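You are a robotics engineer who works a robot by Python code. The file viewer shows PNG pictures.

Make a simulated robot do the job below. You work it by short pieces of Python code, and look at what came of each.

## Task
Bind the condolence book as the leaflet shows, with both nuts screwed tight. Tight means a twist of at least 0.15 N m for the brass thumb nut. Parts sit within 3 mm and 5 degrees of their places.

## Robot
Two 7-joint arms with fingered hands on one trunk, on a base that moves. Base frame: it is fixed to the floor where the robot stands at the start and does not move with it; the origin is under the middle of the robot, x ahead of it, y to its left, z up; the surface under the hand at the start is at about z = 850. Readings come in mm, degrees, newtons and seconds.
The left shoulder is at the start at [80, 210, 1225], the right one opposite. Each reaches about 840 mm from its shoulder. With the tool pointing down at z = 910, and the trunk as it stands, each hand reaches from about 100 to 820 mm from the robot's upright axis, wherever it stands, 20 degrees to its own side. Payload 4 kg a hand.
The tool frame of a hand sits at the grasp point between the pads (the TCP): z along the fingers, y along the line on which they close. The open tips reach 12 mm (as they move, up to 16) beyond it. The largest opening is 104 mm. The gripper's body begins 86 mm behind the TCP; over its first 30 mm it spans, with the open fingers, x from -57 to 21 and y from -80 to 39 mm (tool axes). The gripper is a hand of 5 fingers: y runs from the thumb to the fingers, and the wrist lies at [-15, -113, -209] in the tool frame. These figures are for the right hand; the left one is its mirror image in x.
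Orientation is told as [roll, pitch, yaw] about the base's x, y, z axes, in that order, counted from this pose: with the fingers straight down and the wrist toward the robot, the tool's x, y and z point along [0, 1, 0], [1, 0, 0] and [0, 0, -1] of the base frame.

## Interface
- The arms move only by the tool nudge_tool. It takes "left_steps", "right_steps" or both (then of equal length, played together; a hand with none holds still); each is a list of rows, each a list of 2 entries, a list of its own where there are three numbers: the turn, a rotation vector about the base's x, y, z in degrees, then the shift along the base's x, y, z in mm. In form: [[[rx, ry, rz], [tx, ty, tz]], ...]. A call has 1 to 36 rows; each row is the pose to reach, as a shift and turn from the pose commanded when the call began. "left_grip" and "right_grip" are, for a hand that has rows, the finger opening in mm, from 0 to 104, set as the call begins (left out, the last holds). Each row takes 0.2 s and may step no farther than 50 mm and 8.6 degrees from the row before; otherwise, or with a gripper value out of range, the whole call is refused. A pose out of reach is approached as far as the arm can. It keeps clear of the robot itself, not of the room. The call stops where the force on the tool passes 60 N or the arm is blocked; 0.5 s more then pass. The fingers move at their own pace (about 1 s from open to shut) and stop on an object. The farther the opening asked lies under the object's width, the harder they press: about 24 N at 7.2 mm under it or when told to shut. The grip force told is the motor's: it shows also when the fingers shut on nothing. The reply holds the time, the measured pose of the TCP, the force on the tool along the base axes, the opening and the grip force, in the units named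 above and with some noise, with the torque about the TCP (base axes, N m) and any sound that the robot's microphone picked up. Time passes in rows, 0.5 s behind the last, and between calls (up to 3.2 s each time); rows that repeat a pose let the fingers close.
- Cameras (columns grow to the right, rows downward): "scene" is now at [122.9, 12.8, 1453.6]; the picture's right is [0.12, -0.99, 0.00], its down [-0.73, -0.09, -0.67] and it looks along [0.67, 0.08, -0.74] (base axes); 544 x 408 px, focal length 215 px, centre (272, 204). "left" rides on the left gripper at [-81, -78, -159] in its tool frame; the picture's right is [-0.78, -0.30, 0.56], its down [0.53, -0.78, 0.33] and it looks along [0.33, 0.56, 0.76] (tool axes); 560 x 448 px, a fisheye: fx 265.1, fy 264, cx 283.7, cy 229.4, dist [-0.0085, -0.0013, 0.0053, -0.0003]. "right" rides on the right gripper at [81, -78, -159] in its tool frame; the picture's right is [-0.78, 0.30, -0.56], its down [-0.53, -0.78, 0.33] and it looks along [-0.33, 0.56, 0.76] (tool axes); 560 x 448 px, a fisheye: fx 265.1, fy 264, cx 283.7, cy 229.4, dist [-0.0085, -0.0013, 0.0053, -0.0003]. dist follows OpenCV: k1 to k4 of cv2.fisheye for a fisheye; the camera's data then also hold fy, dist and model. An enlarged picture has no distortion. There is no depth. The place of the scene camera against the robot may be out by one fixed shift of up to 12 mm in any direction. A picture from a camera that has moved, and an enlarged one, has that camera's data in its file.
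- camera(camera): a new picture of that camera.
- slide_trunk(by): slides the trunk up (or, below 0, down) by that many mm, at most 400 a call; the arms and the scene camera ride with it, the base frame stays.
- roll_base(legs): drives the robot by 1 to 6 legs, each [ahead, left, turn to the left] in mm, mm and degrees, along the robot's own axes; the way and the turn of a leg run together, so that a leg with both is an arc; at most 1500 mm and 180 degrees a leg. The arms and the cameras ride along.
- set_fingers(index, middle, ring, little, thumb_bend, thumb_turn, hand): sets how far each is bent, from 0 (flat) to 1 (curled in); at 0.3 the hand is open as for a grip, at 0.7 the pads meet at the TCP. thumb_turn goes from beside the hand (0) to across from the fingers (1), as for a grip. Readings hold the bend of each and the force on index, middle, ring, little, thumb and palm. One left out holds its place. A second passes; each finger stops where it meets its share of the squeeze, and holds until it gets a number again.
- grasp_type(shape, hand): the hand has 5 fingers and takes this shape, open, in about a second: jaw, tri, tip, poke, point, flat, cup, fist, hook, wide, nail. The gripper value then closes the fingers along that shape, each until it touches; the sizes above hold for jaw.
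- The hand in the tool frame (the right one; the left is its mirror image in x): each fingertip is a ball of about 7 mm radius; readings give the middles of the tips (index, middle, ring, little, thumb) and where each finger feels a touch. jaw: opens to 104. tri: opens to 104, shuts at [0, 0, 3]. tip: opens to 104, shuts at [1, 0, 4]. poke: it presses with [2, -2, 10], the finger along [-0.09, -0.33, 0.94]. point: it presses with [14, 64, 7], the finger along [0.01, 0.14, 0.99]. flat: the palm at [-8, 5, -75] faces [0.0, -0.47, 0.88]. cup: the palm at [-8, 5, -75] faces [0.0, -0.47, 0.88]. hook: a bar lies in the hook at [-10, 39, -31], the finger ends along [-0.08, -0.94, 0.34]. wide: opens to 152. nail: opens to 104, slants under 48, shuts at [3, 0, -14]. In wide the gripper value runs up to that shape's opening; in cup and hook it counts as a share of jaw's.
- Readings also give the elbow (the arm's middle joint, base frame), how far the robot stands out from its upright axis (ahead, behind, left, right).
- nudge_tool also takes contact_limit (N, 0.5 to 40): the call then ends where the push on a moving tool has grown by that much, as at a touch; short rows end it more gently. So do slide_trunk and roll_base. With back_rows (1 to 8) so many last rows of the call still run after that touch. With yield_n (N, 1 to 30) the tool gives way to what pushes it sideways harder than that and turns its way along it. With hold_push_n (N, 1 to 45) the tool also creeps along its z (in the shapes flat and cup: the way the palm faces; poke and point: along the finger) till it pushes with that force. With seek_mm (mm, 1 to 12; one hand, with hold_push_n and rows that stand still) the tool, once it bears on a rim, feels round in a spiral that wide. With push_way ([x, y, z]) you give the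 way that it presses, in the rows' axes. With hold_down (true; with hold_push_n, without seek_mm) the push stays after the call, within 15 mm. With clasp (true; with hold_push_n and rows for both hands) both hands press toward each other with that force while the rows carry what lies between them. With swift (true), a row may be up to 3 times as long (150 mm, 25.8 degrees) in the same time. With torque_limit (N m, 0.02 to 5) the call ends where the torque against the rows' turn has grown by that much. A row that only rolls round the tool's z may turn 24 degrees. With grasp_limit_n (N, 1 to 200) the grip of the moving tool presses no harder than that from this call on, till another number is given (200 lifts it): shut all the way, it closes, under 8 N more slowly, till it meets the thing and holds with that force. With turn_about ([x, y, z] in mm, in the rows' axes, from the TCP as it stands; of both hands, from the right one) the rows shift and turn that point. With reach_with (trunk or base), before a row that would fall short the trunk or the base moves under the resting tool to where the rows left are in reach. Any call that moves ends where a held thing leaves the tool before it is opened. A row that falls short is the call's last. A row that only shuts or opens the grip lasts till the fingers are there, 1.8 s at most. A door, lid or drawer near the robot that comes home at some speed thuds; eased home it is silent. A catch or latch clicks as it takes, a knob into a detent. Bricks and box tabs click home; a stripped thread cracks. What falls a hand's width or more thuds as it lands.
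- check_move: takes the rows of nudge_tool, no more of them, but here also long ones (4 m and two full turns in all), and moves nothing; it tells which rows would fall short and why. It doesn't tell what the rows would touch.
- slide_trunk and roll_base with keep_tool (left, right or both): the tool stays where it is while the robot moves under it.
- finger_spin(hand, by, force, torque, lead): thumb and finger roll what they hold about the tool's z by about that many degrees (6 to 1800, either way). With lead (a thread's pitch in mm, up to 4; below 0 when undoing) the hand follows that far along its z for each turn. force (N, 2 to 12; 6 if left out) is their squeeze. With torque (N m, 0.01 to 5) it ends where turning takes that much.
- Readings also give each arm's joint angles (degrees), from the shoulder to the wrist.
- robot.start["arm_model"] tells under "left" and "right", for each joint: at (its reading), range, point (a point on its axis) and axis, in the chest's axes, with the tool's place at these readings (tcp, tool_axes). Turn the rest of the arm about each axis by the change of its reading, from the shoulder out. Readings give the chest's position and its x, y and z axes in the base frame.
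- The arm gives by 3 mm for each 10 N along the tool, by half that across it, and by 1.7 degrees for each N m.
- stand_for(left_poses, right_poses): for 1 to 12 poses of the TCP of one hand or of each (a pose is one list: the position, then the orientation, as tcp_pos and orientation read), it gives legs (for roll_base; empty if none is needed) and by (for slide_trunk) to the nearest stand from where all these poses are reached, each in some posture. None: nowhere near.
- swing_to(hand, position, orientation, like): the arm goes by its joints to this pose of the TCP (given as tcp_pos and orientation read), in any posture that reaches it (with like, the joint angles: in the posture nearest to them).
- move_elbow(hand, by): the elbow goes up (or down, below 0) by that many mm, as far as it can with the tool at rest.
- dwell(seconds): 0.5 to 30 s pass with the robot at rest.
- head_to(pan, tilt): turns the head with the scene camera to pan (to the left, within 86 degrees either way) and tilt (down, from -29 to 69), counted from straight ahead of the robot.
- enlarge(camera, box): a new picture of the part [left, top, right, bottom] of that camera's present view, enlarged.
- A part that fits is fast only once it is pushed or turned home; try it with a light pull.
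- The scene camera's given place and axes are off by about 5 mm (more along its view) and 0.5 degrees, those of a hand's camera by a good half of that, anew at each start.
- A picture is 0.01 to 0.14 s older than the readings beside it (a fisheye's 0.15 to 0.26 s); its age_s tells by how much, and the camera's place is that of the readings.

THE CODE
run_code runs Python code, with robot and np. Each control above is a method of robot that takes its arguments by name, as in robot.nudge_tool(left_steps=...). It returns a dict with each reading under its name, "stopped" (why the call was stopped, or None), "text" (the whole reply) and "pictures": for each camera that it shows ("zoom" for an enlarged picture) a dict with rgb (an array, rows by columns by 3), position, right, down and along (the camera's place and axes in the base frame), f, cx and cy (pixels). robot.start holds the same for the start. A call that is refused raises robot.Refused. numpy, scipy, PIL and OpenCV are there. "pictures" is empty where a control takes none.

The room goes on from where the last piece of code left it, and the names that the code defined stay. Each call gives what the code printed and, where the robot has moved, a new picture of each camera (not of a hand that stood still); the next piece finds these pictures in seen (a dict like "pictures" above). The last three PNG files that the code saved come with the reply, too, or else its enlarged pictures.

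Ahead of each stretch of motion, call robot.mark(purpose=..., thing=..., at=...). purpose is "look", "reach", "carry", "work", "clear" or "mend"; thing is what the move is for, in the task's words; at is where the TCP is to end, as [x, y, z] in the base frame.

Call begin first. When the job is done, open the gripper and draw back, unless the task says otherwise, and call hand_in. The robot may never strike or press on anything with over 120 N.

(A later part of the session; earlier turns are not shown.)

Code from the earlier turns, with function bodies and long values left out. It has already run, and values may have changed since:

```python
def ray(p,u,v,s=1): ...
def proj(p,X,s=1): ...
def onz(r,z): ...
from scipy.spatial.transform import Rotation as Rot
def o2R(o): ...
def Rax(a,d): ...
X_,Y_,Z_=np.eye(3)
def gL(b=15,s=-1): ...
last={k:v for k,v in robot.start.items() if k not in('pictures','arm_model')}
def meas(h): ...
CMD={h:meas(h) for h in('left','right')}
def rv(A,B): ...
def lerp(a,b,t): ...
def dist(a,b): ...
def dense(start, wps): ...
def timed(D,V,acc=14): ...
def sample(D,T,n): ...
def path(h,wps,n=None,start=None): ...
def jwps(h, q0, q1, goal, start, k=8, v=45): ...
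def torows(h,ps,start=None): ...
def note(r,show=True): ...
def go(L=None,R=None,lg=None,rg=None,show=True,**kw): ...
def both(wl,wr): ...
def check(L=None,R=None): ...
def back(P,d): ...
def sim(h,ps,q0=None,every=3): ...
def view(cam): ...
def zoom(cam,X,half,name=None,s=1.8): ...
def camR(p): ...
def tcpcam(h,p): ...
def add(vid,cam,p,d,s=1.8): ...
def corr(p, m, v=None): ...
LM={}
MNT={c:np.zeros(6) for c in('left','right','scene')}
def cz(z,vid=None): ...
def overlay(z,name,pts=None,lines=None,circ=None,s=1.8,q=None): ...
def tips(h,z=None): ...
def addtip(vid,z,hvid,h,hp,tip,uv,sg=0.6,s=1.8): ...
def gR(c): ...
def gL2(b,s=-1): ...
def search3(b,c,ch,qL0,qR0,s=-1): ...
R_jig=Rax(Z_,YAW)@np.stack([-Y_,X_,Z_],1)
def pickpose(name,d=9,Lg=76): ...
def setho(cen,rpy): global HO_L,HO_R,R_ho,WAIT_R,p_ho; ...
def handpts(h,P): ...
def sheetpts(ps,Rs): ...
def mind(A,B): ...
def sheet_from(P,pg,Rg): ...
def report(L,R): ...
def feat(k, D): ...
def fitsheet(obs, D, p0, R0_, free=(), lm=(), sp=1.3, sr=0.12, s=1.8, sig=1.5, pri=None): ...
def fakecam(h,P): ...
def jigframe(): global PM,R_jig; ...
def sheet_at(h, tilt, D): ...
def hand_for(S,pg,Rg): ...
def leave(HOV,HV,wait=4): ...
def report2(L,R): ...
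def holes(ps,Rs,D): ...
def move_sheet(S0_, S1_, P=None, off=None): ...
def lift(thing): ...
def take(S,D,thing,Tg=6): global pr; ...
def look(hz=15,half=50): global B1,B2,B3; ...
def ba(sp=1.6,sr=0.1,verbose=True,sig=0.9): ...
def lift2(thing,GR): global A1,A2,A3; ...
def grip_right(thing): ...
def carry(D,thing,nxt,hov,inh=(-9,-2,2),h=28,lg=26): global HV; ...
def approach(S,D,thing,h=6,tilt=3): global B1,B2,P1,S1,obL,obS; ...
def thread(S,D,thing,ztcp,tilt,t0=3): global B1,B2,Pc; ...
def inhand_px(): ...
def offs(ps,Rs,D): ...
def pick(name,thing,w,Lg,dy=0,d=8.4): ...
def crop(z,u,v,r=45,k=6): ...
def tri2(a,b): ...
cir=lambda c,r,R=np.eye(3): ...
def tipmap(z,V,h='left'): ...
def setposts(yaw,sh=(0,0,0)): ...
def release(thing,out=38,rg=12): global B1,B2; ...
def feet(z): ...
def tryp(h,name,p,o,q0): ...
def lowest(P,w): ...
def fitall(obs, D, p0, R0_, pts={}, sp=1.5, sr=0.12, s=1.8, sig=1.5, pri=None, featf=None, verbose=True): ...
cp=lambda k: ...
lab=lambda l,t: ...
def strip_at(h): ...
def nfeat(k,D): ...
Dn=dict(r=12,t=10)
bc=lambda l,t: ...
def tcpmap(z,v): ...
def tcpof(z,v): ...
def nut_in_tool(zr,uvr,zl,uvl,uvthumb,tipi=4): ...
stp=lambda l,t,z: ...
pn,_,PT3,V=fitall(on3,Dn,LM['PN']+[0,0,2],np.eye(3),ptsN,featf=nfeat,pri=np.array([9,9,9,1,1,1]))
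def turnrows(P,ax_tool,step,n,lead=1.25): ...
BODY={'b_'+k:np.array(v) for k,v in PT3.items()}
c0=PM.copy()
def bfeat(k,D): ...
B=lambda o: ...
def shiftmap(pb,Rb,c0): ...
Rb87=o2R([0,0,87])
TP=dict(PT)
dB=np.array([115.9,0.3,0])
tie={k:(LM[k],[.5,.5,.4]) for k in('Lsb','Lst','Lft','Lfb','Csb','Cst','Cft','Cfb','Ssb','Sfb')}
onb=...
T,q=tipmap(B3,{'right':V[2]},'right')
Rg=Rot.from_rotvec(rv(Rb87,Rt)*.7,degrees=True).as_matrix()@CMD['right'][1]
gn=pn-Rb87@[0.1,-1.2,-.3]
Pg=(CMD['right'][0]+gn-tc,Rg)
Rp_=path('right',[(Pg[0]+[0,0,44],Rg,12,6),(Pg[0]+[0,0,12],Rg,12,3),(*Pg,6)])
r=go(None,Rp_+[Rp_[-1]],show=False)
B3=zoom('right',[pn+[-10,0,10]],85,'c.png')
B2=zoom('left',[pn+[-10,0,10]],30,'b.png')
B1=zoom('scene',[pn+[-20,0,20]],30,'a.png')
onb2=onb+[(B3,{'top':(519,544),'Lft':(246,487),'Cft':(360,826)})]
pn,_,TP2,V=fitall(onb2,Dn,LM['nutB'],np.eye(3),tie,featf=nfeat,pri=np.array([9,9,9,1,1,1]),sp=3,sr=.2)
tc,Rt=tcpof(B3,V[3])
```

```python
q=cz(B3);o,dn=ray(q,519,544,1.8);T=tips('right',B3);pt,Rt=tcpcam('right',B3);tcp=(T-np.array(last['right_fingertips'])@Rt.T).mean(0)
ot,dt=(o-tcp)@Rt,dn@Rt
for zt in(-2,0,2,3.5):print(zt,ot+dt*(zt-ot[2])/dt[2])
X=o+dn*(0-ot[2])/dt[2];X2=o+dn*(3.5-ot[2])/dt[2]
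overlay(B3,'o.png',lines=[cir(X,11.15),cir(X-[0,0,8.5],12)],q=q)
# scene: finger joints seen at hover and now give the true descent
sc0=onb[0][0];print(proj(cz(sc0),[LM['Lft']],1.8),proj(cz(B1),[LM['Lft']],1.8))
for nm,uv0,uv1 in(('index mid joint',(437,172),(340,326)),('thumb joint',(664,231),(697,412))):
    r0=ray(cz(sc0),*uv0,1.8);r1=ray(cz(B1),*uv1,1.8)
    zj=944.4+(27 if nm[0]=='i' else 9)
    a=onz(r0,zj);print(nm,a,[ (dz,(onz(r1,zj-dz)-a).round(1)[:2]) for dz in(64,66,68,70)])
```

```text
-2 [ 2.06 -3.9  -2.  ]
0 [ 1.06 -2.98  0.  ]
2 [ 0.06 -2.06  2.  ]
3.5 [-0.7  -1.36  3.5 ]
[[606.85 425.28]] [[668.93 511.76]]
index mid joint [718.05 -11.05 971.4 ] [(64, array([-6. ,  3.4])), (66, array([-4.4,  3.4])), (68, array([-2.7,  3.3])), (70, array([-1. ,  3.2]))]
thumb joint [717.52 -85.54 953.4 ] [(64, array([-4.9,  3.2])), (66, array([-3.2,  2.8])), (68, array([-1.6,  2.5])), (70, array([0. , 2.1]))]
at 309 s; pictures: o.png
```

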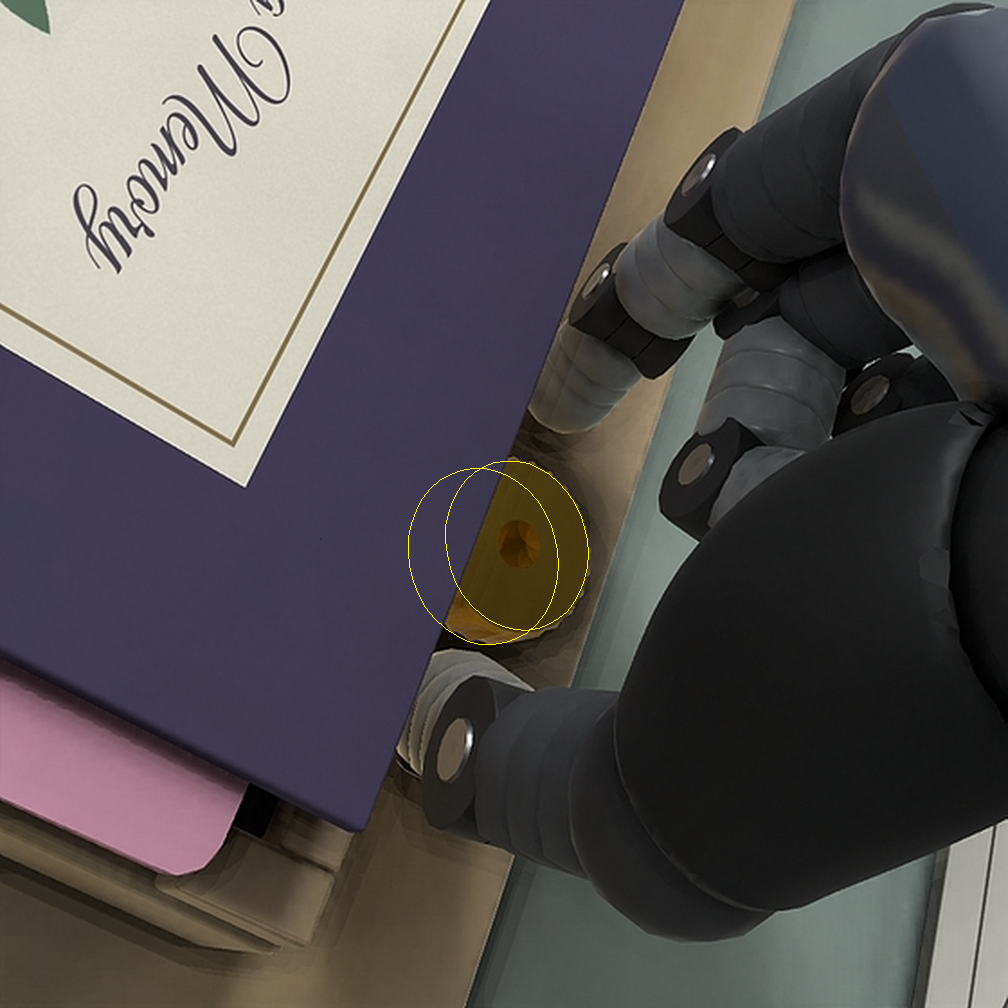

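```python
Pg=(CMD['right'][0]+Rb87@[.8,-.8,.5],CMD['right'][1])
r=go(None,[Pg]*3,rg=12,grasp_limit_n=10,show=False);print(r['stopped'],r['right_contact_force'],r['right_finger forces'],r['right_width'],r['right_grip_force'],r['right_fingertips'],r.get('right_touch'))
B3=zoom('right',[pn+[-3,0,3]],50,'c.png')
```

```text
None [0.1, -0.3, -0.5] [7.4, 0.1, 0.0, 0.0, 7.5, 0.0] 23.3 10.1 [[-0.6, 16.6, 3.3], [-9.0, -3.6, -50.5], [-24.2, -7.4, -59.2], [-34.9, -7.4, -64.9], [0.0, -17.4, 2.1]] [[0.5, 10.8, 2.7], None, None, None, [0.2, -12.9, 2.3]]
at 310 s; pictures: scene, right, c.png
```

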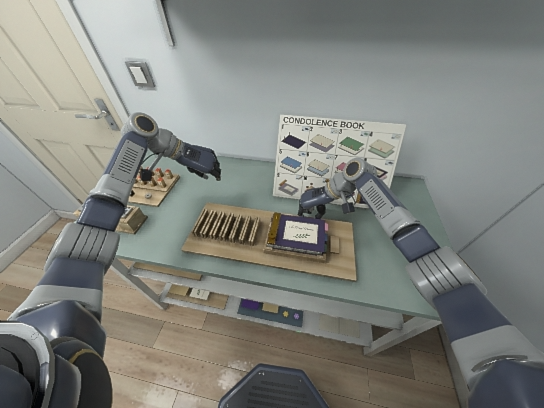

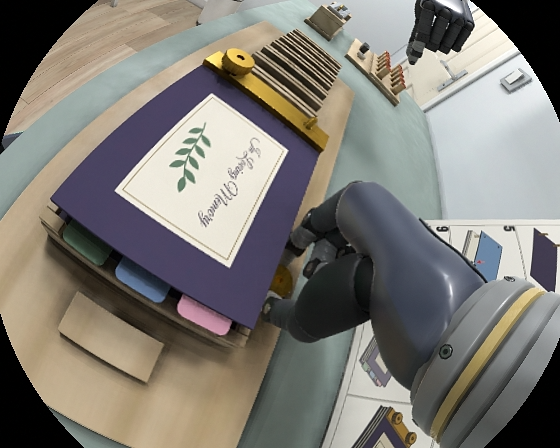

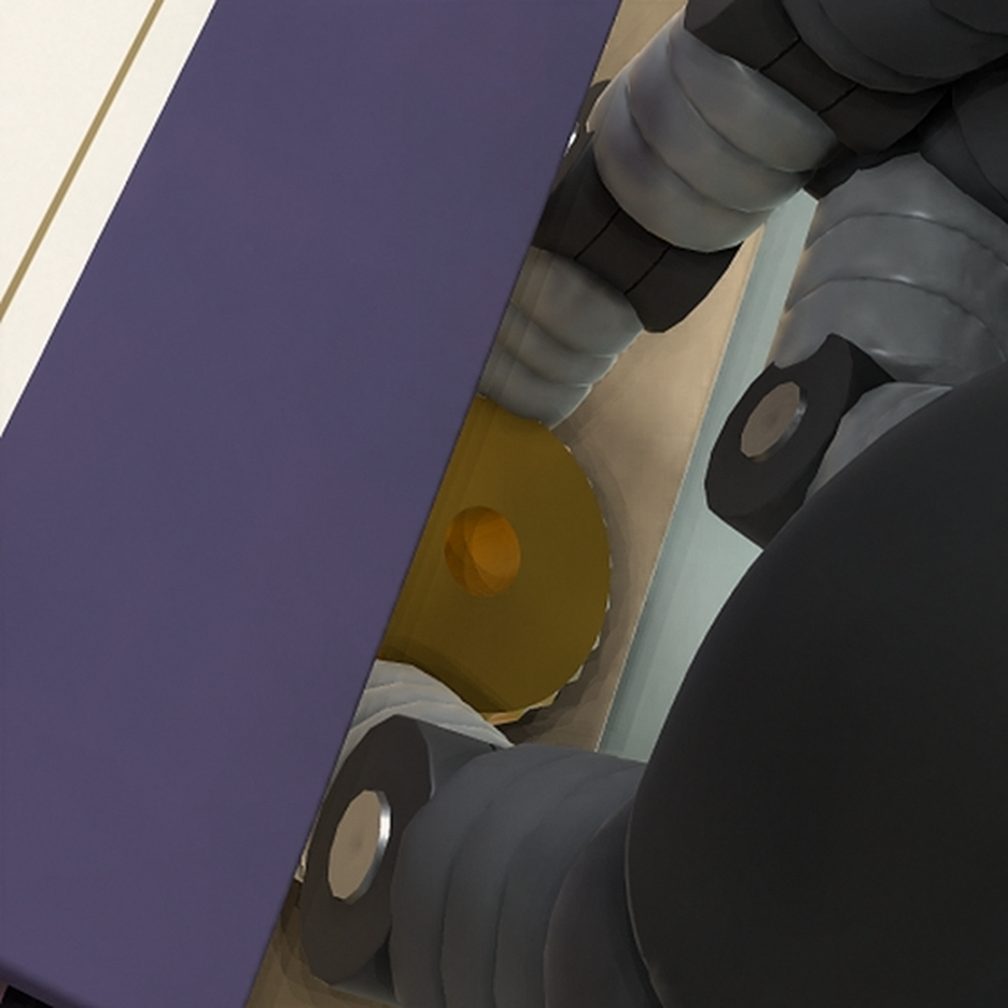

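```python
P0=CMD['right'];R25=o2R([0,0,25])
Hh=(LM['PF']+[0,0,17]-R25@[0,-1,-.4]-[-2,-1,.6],R25);print(Hh[0])
W=[(P0[0]+[1.5,0,10],P0[1],7,3),(P0[0]+[3,0,76],P0[1],22,22),(Hh[0]+[2,-10,10],lerp(P0,Hh,.93)[1],36,20),(*Hh,14)]
Rp_=path('right',W);print([p[0].round().tolist() for p in Rp_]);sim('right',Rp_,every=6)
print(min(round(mind(handpts('right',b),handpts('left',CMD['left']))) for b in Rp_))
robot.mark(purpose='carry',thing='brass thumb nut',at=[float(x) for x in Hh[0]])
r=go(None,Rp_+[Rp_[-1]]*2);print(r['right_fingertips'],r['right_finger forces'])
B1=zoom('scene',[LM['PF']+[-25,-15,0]],32,'a.png');B2=zoom('left',[LM['PF']+[-10,0,3]],38,'b.png');B3=zoom('right',[LM['PF']+[-20,-5,0]],90,'c.png')
```

```text
[681.89  62.01 944.19]
[[720.0, -47.0, 881.0], [721.0, -47.0, 891.0], [722.0, -47.0, 911.0], [722.0, -47.0, 931.0], [720.0, -41.0, 951.0], [716.0, -31.0, 952.0], [712.0, -20.0, 952.0], [708.0, -10.0, 952.0], [704.0, 1.0, 953.0], [700.0, 11.0, 953.0], [696.0, 22.0, 953.0], [691.0, 33.0, 954.0], [687.0, 43.0, 954.0], [684.0, 52.0, 953.0], [683.0, 59.0, 948.0], [682.0, 62.0, 944.0]]
0 [720. -47. 881.] [ 10.  63. -52.  39.  79. -76. -72.] 0.0 elb [ 449. -271. 1079.] wr [ 730. -118. 1035.]
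6 [712. -20. 952.] [ 15.  65. -55.  58.  73. -74. -42.] 0.0 elb [ 447. -293. 1087.] wr [ 703.  -92. 1106.]
12 [687.  43. 954.] [ 10.  61. -64.  76.  42. -70.  20.] 0.0 elb [ 446. -274. 1075.] wr [ 637.   -9. 1107.]
15 [682.  62. 944.] [  6.  61. -66.  75.  34. -72.  35.] 0.0 elb [ 449. -255. 1073.] wr [ 624.   18. 1098.]
151
left [ 759.1  285.4 1000.3] err [-1.57  1.5   2.72] [-0.   0.  -0.3] F [-0.1, 1.0, 0.0] M [0.03, 0.0, -0.02] w 27.6 0.0 ff [0.0, 0.0, 0.0, 0.0, 0.0, 0.1] q [  38.   70.  -46.   48.   85.  -87. -104.]
right [680.3  60.2 946. ] err [-1.59 -1.81  1.81] [ 0.49 -0.1   0.2 ] F [0.1, -0.2, -0.8] M [-0.01, -0.03, -0.02] w 21.1 10.3 ff [8.3, 0.1, 0.1, 0.1, 8.2, 0.0] q [  6.  58. -61.  78.  31. -75.  32.]
t 314.1 [119.0, 2.1, 1224.1] {'left_mean force': [0.06, 0.31, -0.02], 'right_mean force': [0.14, -0.11, -0.21], 'right_touch': [[0.4, 11.1, 3.2], None, None, None, [-0.6, -13.4, 3.2]], "right joints allow a turn about the tool's z of": [110.0, -100.0]}
[[-0.6, 16.6, 3.3], [-7.8, -1.7, -58.5], [-25.6, -5.3, -65.3], [-36.7, -6.1, -71.5], [-0.9, -18.2, 3.5]] [8.3, 0.1, 0.1, 0.1, 8.2, 0.0]
at 314 s; pictures: scene, right, a.png, b.png, c.png
```

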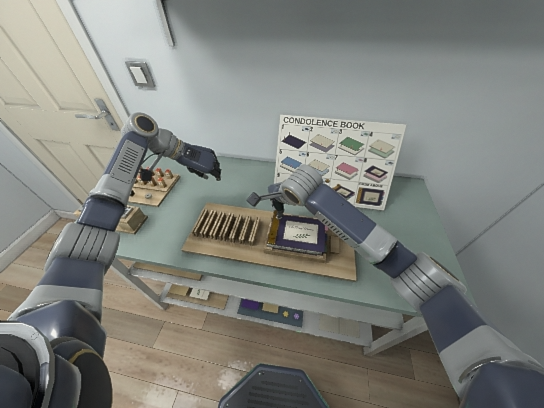

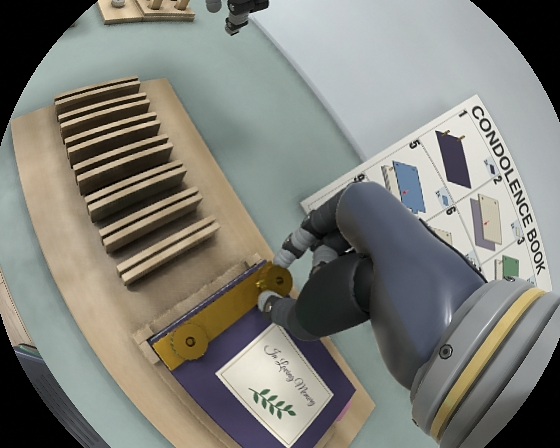

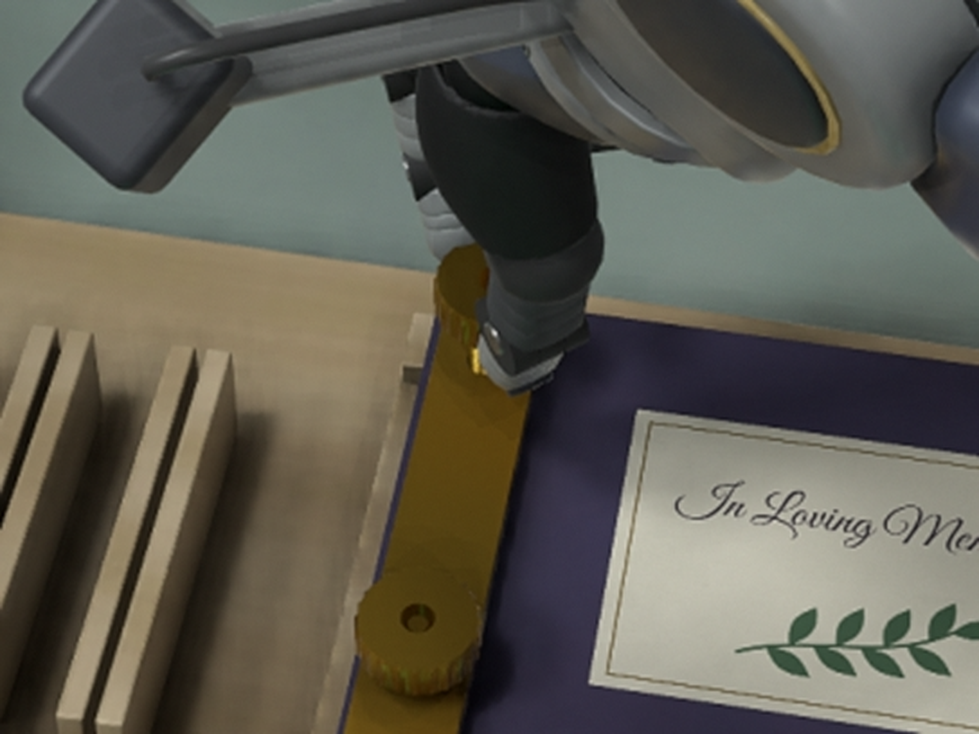

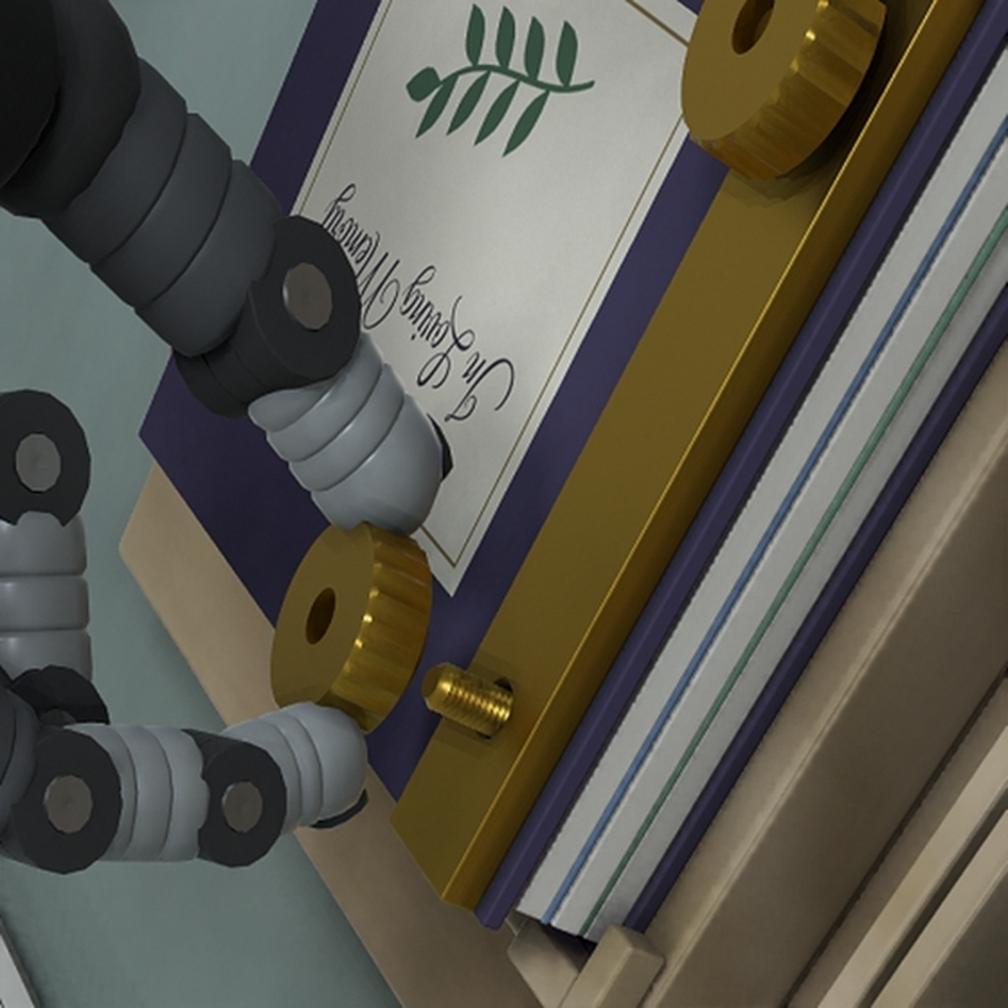

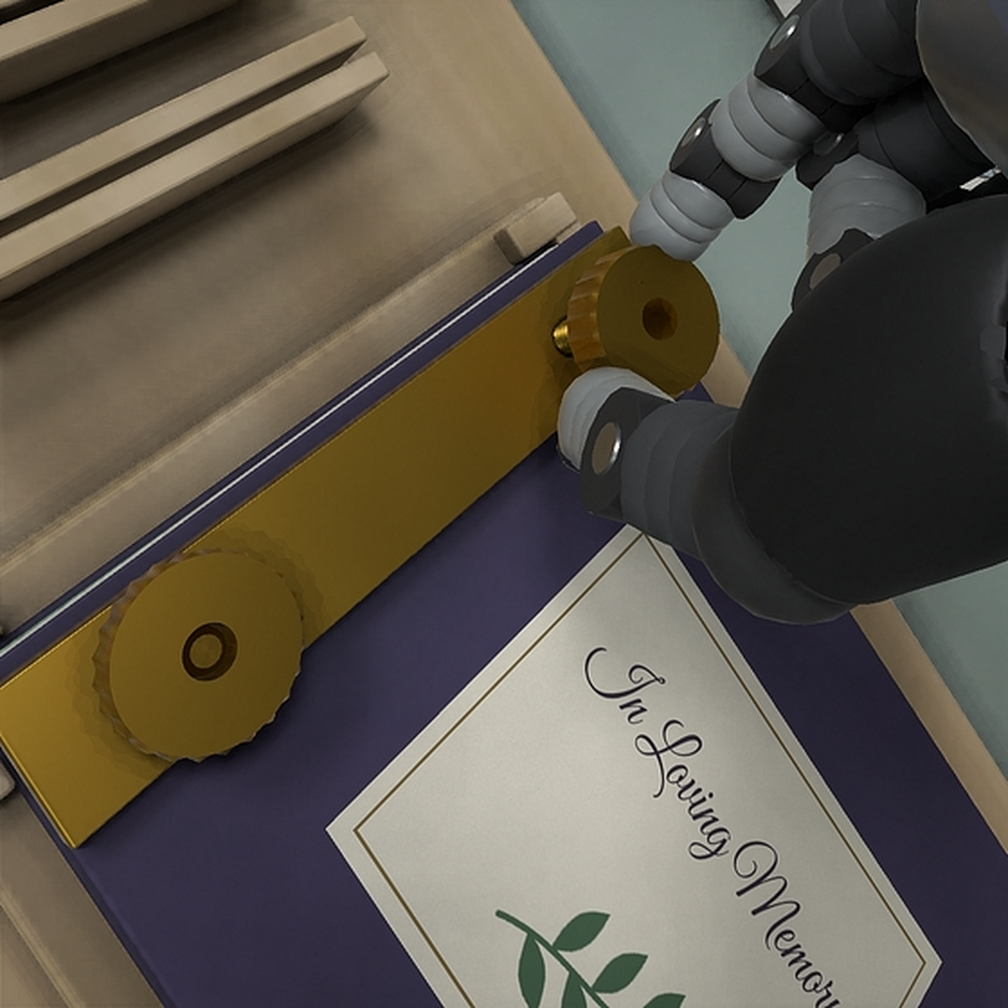

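```python
feet(917.3)
for k in TP2:LM[k]=TP2[k].copy()
tie={k:(LM[k],[.4,.4,.4]) for k in('Lsb','Lst','Lft','Lfb','Csb','Cst','Cft','Cfb','Ssb','Sfb')}
of=[(B1,{'nutN':(417,618),'Lst':(637,409),'Lsb':(588,684),'gF':(483,366)}),
    (B2,{'top':(321,616),'PF':(433,686),'gF':(501,709),'nutN':(751,22),'Lst':(452,597),'Cft':(139,433)}),
    (B3,{'top':(660,319),'nutN':(210,651),'PN':(205,651),'Lsb':(326,829),'Lft':(941,963),'Sfb':(77,848),'gF':(570,337),'Cst':(597,222)})]
pn,_,TP3,V=fitall(of,Dn,LM['PF']+[0,0,17],np.eye(3),tie,featf=nfeat,pri=np.array([9,9,9,1,1,1]),sp=2.5,sr=.2);print('nut top - post top',pn-LM['PF'])
tc,Rt=tcpof(B3,V[2]);print('nut in tool',(pn-tc)@Rt)
ls=[cir(pn,11.15),cir(pn-[0,0,8.5],12),cir(pn,3),cir(LM['PF'],2.2),cir(LM['gF'],3),np.array([LM['gF'],LM['PF']+[0,0,22]])]
for i,z in enumerate((B1,B2,B3)):overlay(z,'o%d.png'%i,lines=ls,q=corr(z,MNT[z['cam']],V[i]))
```

```text
rms 1.24 [('scene', 'gF', [-1.9, -3.2]), ('left', 'PF', [1.1, -3.9]), ('left', 'gF', [-1.7, 3.2])] sd [0.25 0.34 0.33 1.   1.   1.  ]
   scene [-1.7  -0.9   0.81 -0.01 -0.01  0.08]
   left [-2.18 -0.15  0.65  0.14 -0.06  0.02]
   right [-1.47  1.29  1.45 -0.06  0.02  0.24]
nut top - post top [-1.08 -1.99 17.71]
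nut in tool [-2.04 -1.36  0.3 ]
at 314 s; pictures: o0.png, o1.png, o2.png
```

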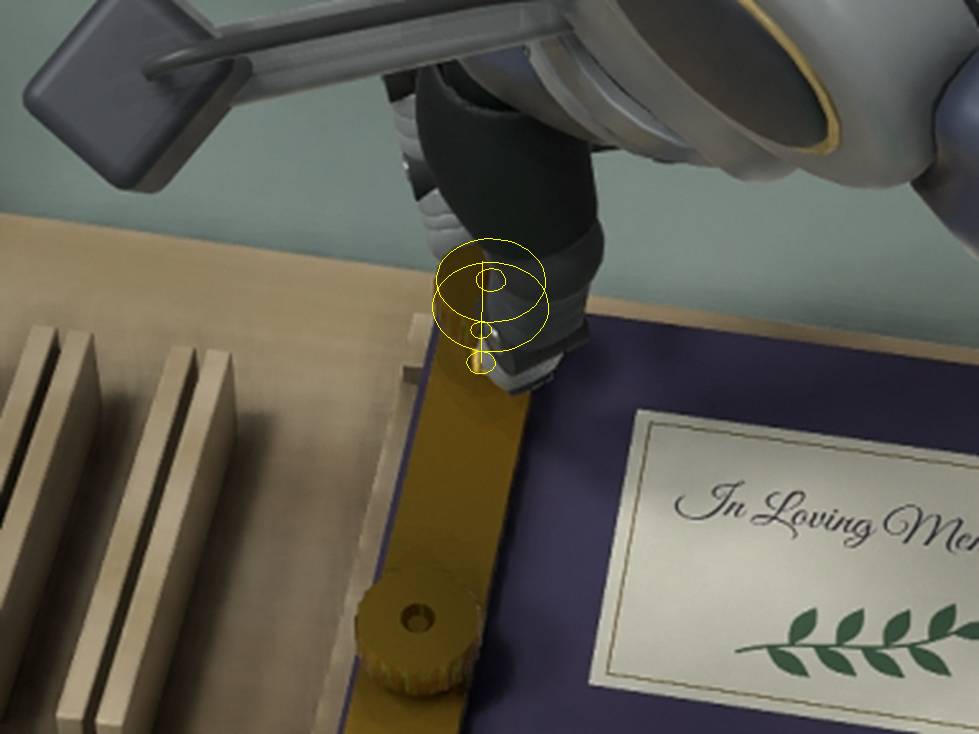

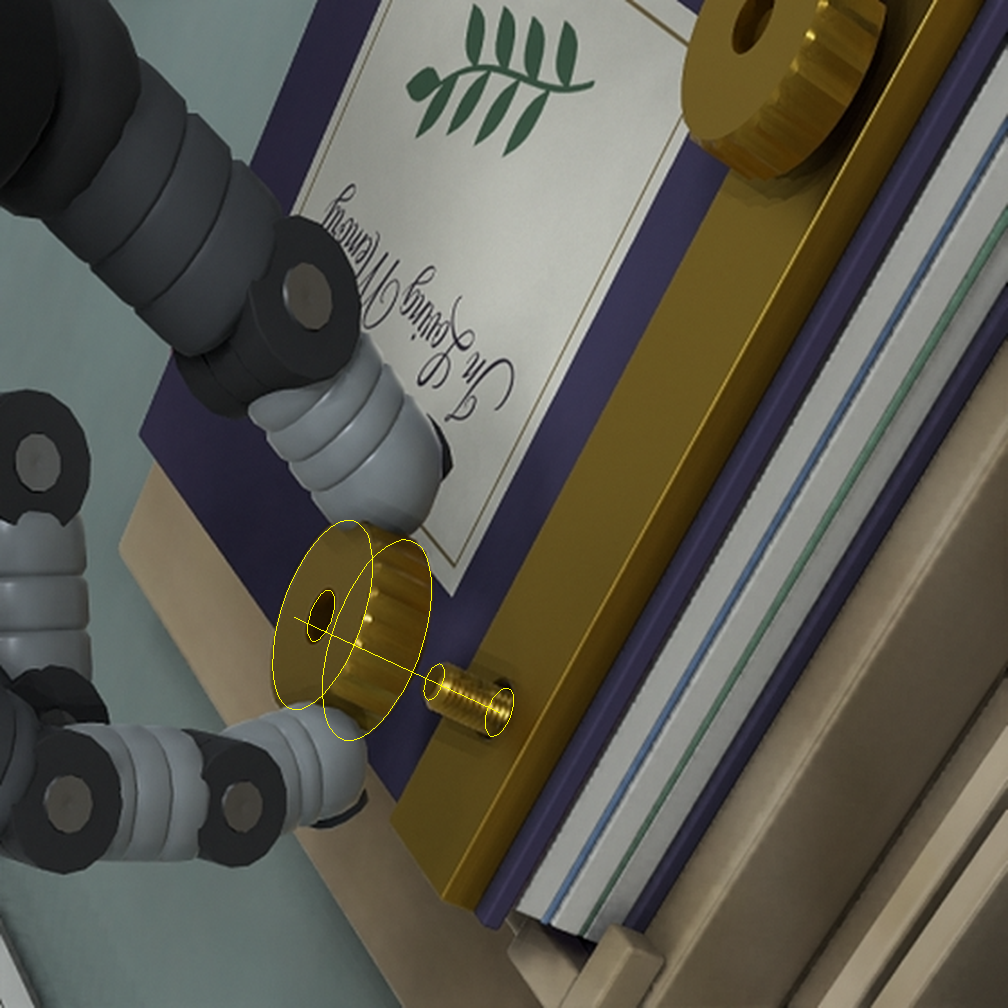

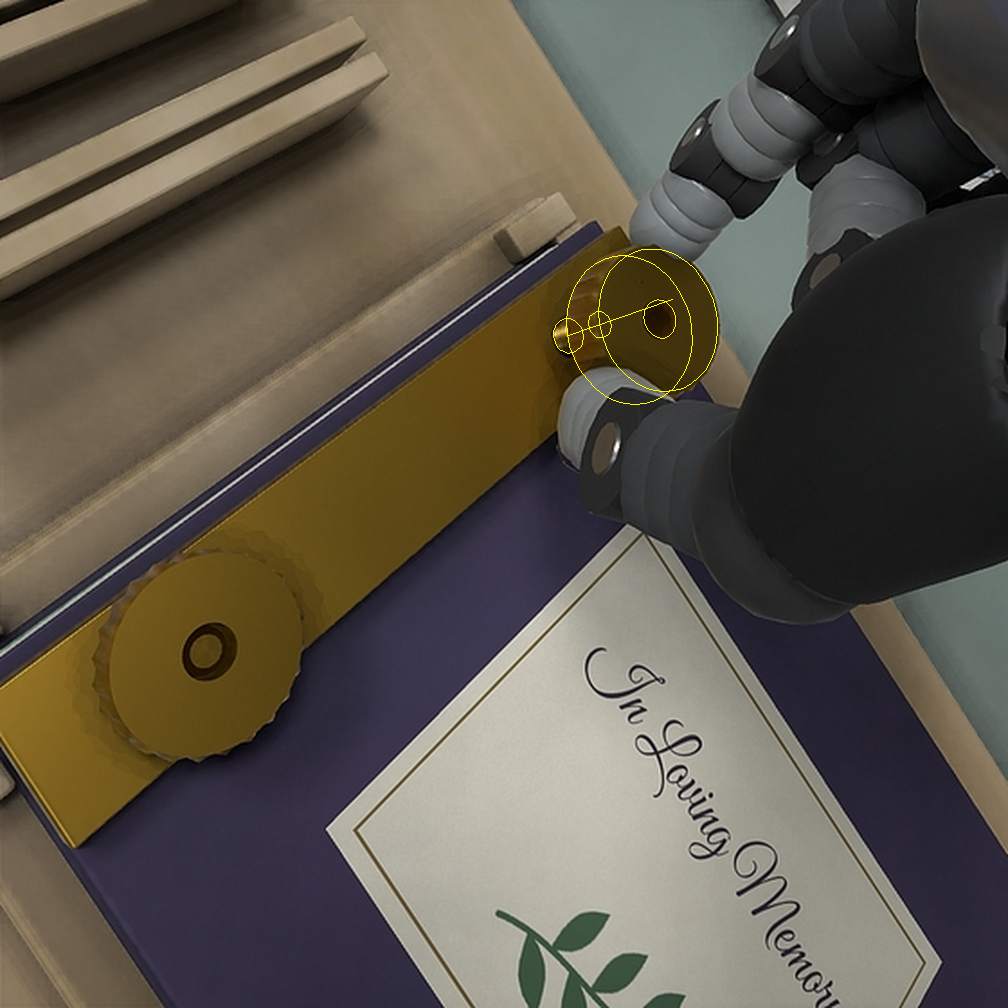

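```python
P0=CMD['right'];Pa=(P0[0]+[1.35,2.0,-3],R25)
robot.mark(purpose='carry',thing='brass thumb nut',at=[float(x) for x in Pa[0]+[0,0,-8.3]])
zs=[2,4,5.6,7,8,9,10,11]
rows=[(P0[0]+[1.1,1.7,-1.2],R25),Pa]+[(Pa[0]+[0,0,-k],R25) for k in zs]
r=go(None,rows,contact_limit=2.5,show=False);print(r['stopped'],r['right_contact_force'],r['right_torque'],r['right_finger forces'],meas('right')[0],r['right_fingertips'])
B2=zoom('left',[LM['PF']+[-10,0,3]],38,'b.png');B3=zoom('right',[LM['PF']+[-20,-5,0]],90,'c.png')
```

```text
stopped in row 10 (right hand): the force on the tool changed by as much as was asked; the commanded pose now lies on the row's line, as far along as the tool got [-0.9, -0.2, -0.1] [0.02, -0.01, -0.03] [7.6, 0.1, 0.0, 0.0, 8.6, 0.0] [681.   60.5 932.9] [[0.6, 16.0, 3.9], [-7.8, -1.7, -58.5], [-25.6, -5.3, -65.3], [-36.7, -6.1, -71.5], [0.1, -18.3, 2.0]]
at 317 s; pictures: scene, right, b.png, c.png
```

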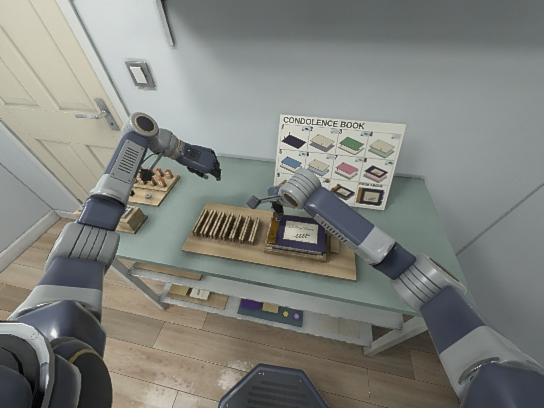

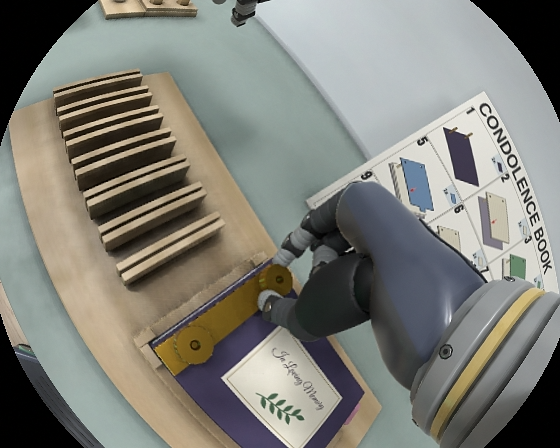

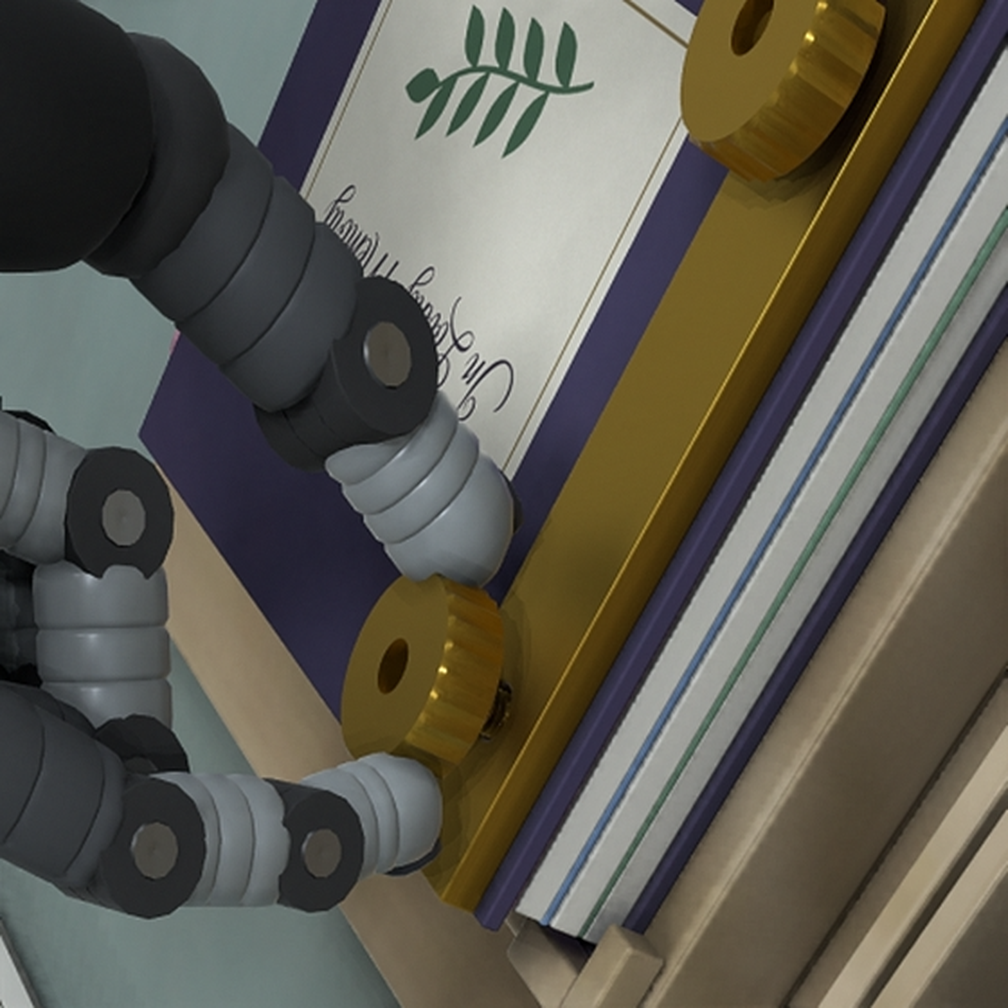

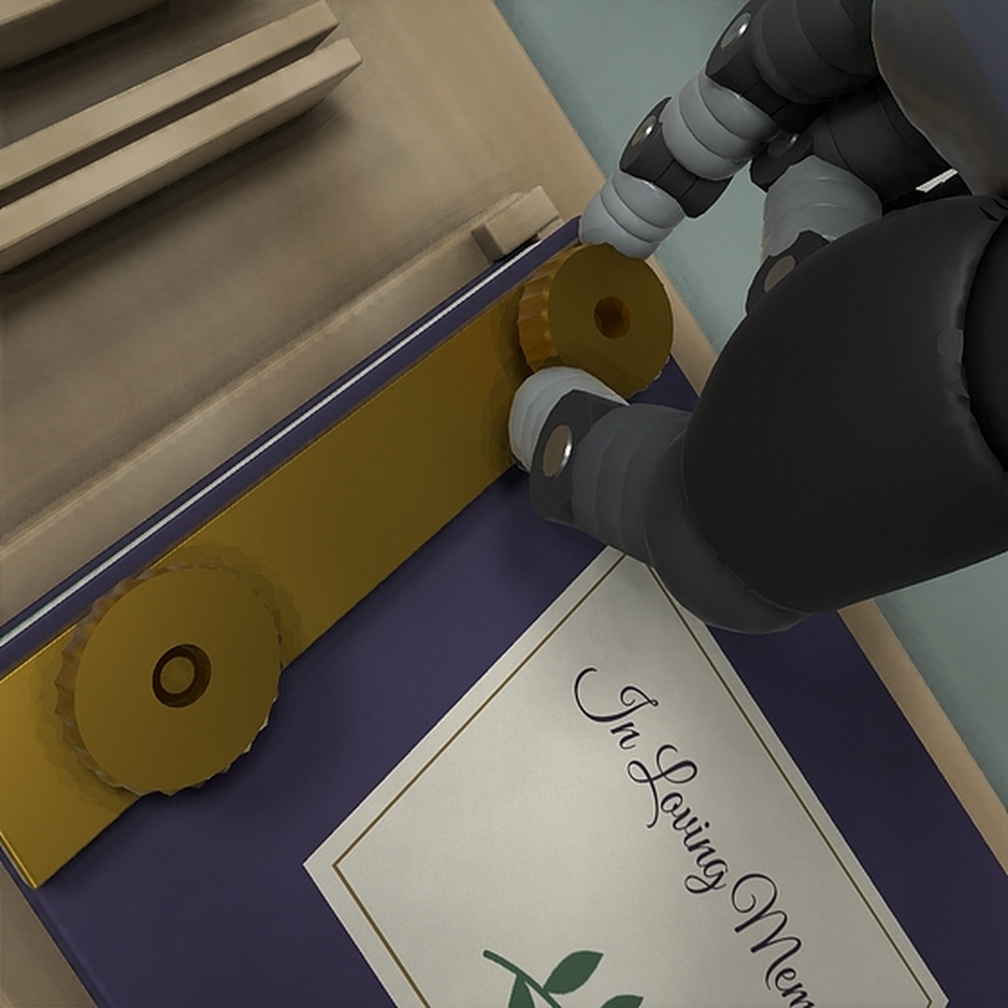

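```python
CMD['right']=(Pa[0]+[0,0,-9.3],R25)
robot.mark(purpose='work',thing='brass thumb nut',at=[float(x) for x in CMD['right'][0]+[0,0,-3.7]])
r=robot.finger_spin(hand='right',by=1400,force=6,torque=0.06,lead=1.25);note(r,False)
print('\n'.join(l for l in r['text'].split('\n') if not l.startswith('left')))
B1=zoom('scene',[LM['PF']+[-25,-15,0]],32,'a.png');B2=zoom('left',[LM['PF']+[-10,0,3]],38,'b.png');B3=zoom('right',[LM['PF']+[-20,-5,0]],90,'c.png')
```

```text
time: 366.3
right_tcp_pos: [681.5, 61.4, 929.4]
right_orientation: [0.4, -0.3, 25.4]
right_contact_force: [-0.1, -0.1, -0.9]
right_torque: [0.0, -0.02, 0.04]
right_width: 30.4
right_grip_force: 0.0
right_shape: tip
right_bend: [0.59, 0.96, 0.97, 0.99, 0.57, 1.0]
right_finger forces: [0.0, 0.0, 0.1, 0.0, 0.0, 0.0]
right_fingertips: [[-0.2, 21.6, 4.3], [-7.9, -2.6, -51.2], [-24.8, -6.3, -58.6], [-35.5, -6.6, -65.5], [-0.2, -22.3, 2.6]]
right_joint angles: [5.7, 56.8, -62.2, 76.5, 30.5, -72.3, 32.4]
right_elbow: [438.5, -249.2, 1048.1]
trunk travel left (down, up): [-599.0, 241.0]
robot x, y, heading: [116.8, -2.4, -0.1]
stands out: [676.0, 270.0, 466.0, 323.0]
chest position: [118.9, 2.3, 1223.7]
chest axes: [[1.0, -0.0001, -0.0032], [0.0001, 1.0, -0.0012], [0.0032, 0.0012, 1.0]]
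head pan, tilt: [6.9, 47.5]
fingers rolled: 1122.0
strokes: 25
stopped: the twist at the wrist rose to the torque asked for
at 366 s; pictures: scene, right, a.png, b.png, c.png
```

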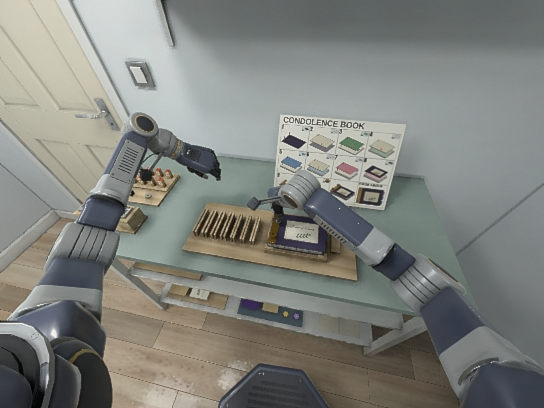

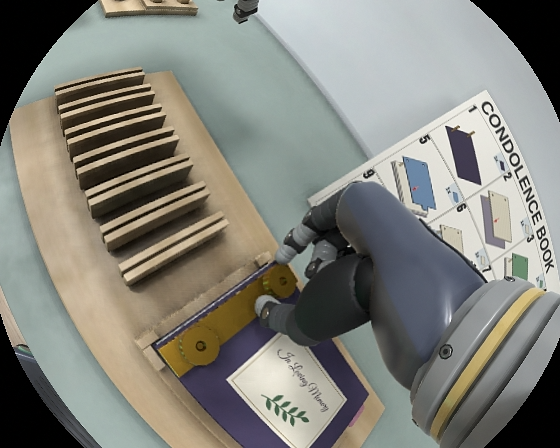

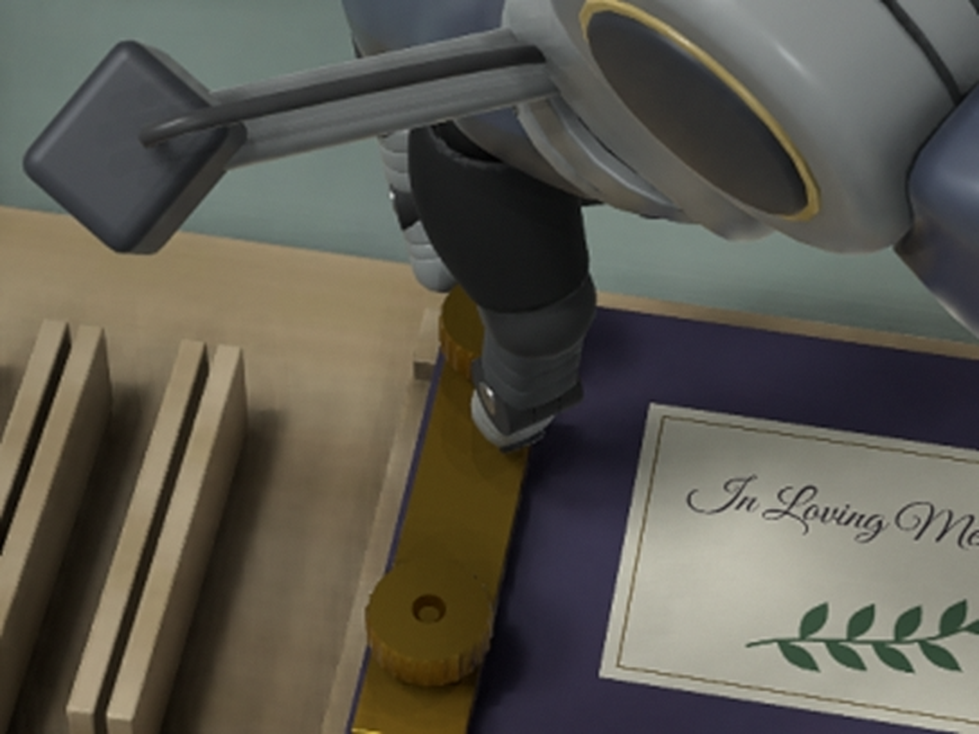

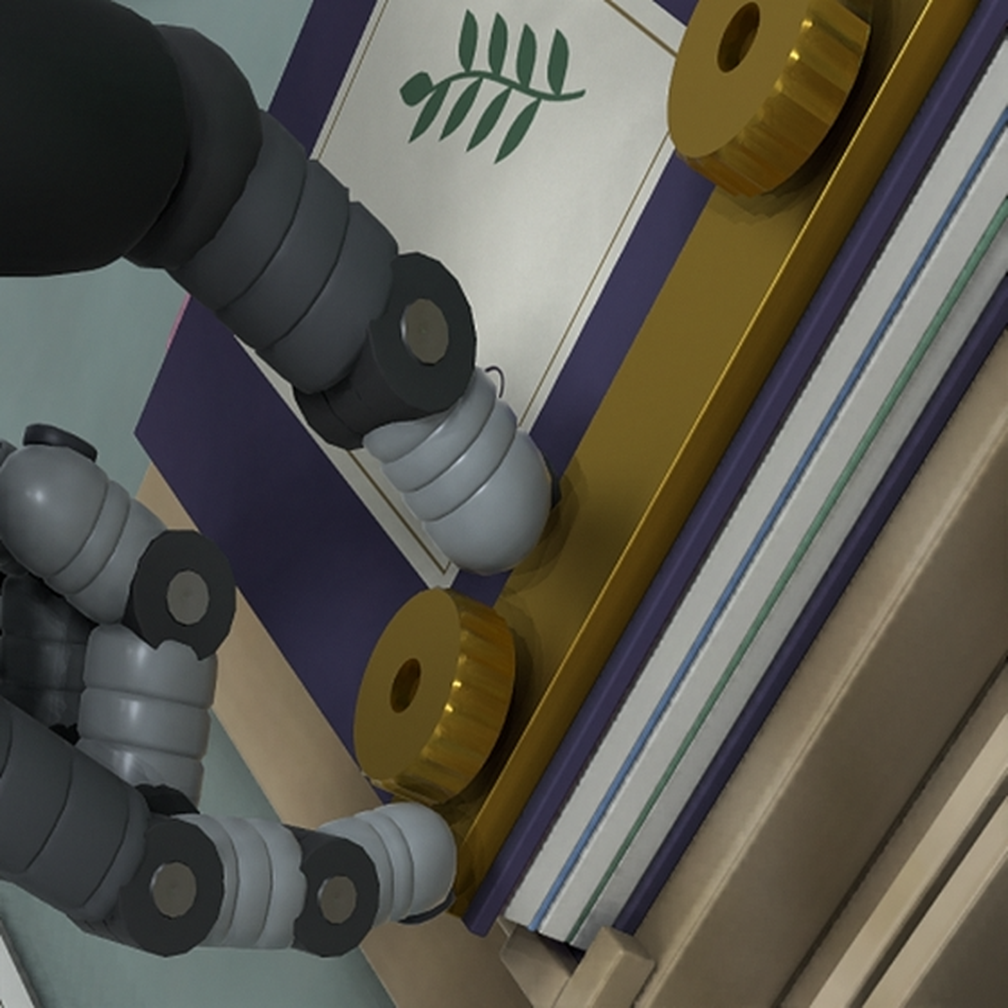

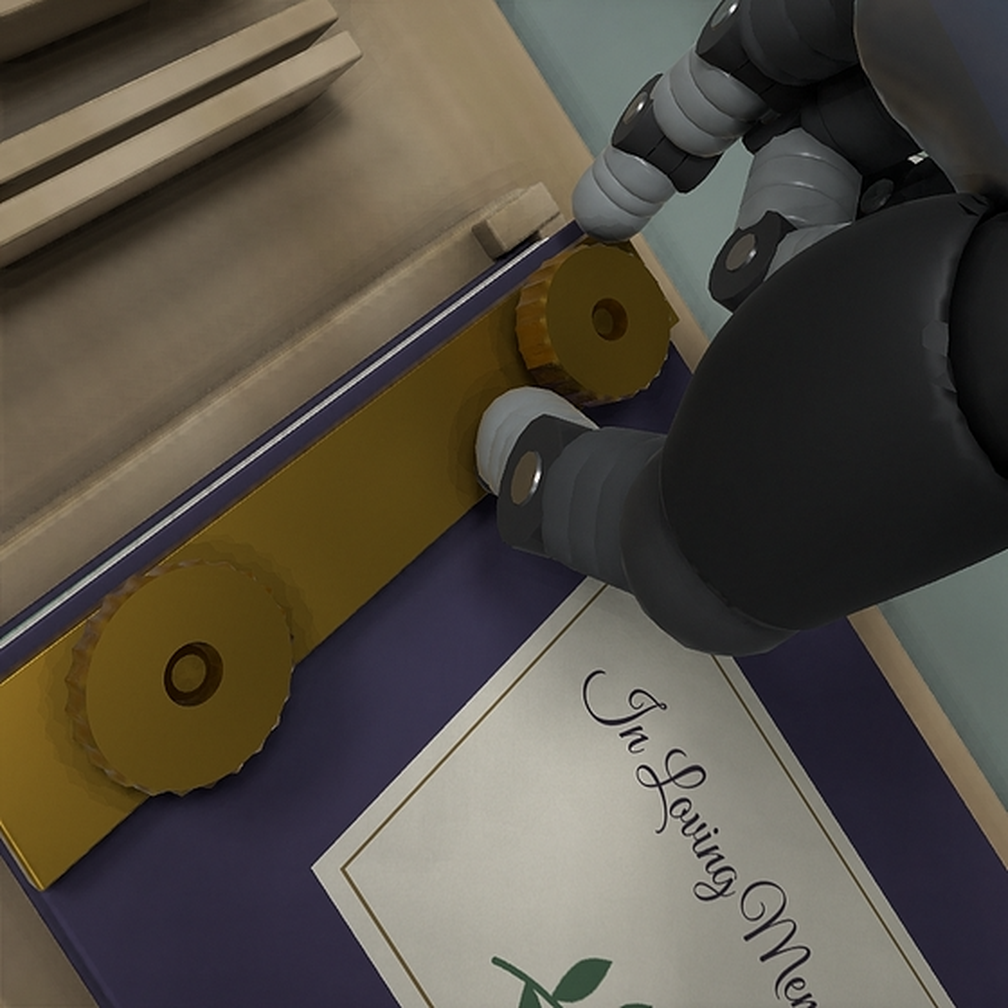

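```python
LM['nutF']=LM['PF']+[0,0,2.3]
def reg(obs,sp=1.5):
    global BODY,c0
    BODY={'b_'+k:LM[k].copy() for k in LM};c0=PM.copy()
    pb,Rb,_,V=fitall([(z,B(o)) for z,o in obs],None,c0,np.eye(3),{},featf=bfeat,pri=np.array([20,20,.2,.05,.05,5]),sp=sp,sr=.15);print('board',pb-c0,rv(Rb,np.eye(3)))
    Rz=Rax(Z_,rv(Rb,np.eye(3))[2]);f=lambda v:np.r_[(pb+Rz@(v-c0))[:2],v[2]]
    for k in LM:LM[k]=f(LM[k])
    jigframe();return V
obr=[(B1,{'nutN':(428,608),'Lst':(649,403),'Lsb':(599,677)}),
     (B2,{'nutF':(405,685),'nutN':(738,37),'Lst':(444,591),'Cft':(134,432)}),
     (B3,{'nutF':(609,319),'PF':(603,321),'nutN':(193,674),'PN':(188,674),'Lsb':(311,867),'Sfb':(43,891)})]
V=reg(obr)
tc,Rt=tcpof(B3,V[2]);print('tcp',tc,'nut in tool',(LM['nutF']-tc)@Rt,last['right_fingertips'])
T,q=tipmap(B3,{'right':V[2]},'right')
overlay(B2,'o1.png',lines=[cir(LM['nutF'],11.15),cir(LM['nutF']-[0,0,8.5],12)],circ=[(T[0],7),(T[4],7)],q=corr(B2,MNT['left'],V[1]))
overlay(B1,'o0.png',lines=[cir(LM['nutF'],11.15),cir(LM['nutF']-[0,0,8.5],12)],circ=[(T[0],7),(T[4],7)],q=corr(B1,MNT['scene'],V[0]))
overlay(B3,'o2.png',lines=[cir(LM['nutF'],11.15),cir(LM['nutF']-[0,0,8.5],12)],circ=[(T[0],7),(T[4],7)],q=q)
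```

```text
rms 2.61 [('left', 'b_Lst', [-3.1, 10.8]), ('right', 'b_PN', [-2.8, 0.7])] sd [1.06 1.07 0.2  0.05 0.05 0.13]
   scene [ 0.12  0.36 -0.08  0.01  0.01 -0.04]
   left [ 0.2  -0.88 -0.12  0.11  0.01 -0.09]
   right [-0.34  0.5   1.14 -0.06 -0.12  0.19]
board [ 3.3  -1.46 -0.02] [-0.    0.01 -0.76]
tcp [681.38  62.39 929.  ] nut in tool [-3.76 -0.8  -1.51] [[-0.2, 21.6, 4.3], [-7.9, -2.6, -51.2], [-24.8, -6.3, -58.6], [-35.5, -6.6, -65.5], [-0.2, -22.3, 2.6]]
at 366 s; pictures: o1.png, o0.png, o2.png
```

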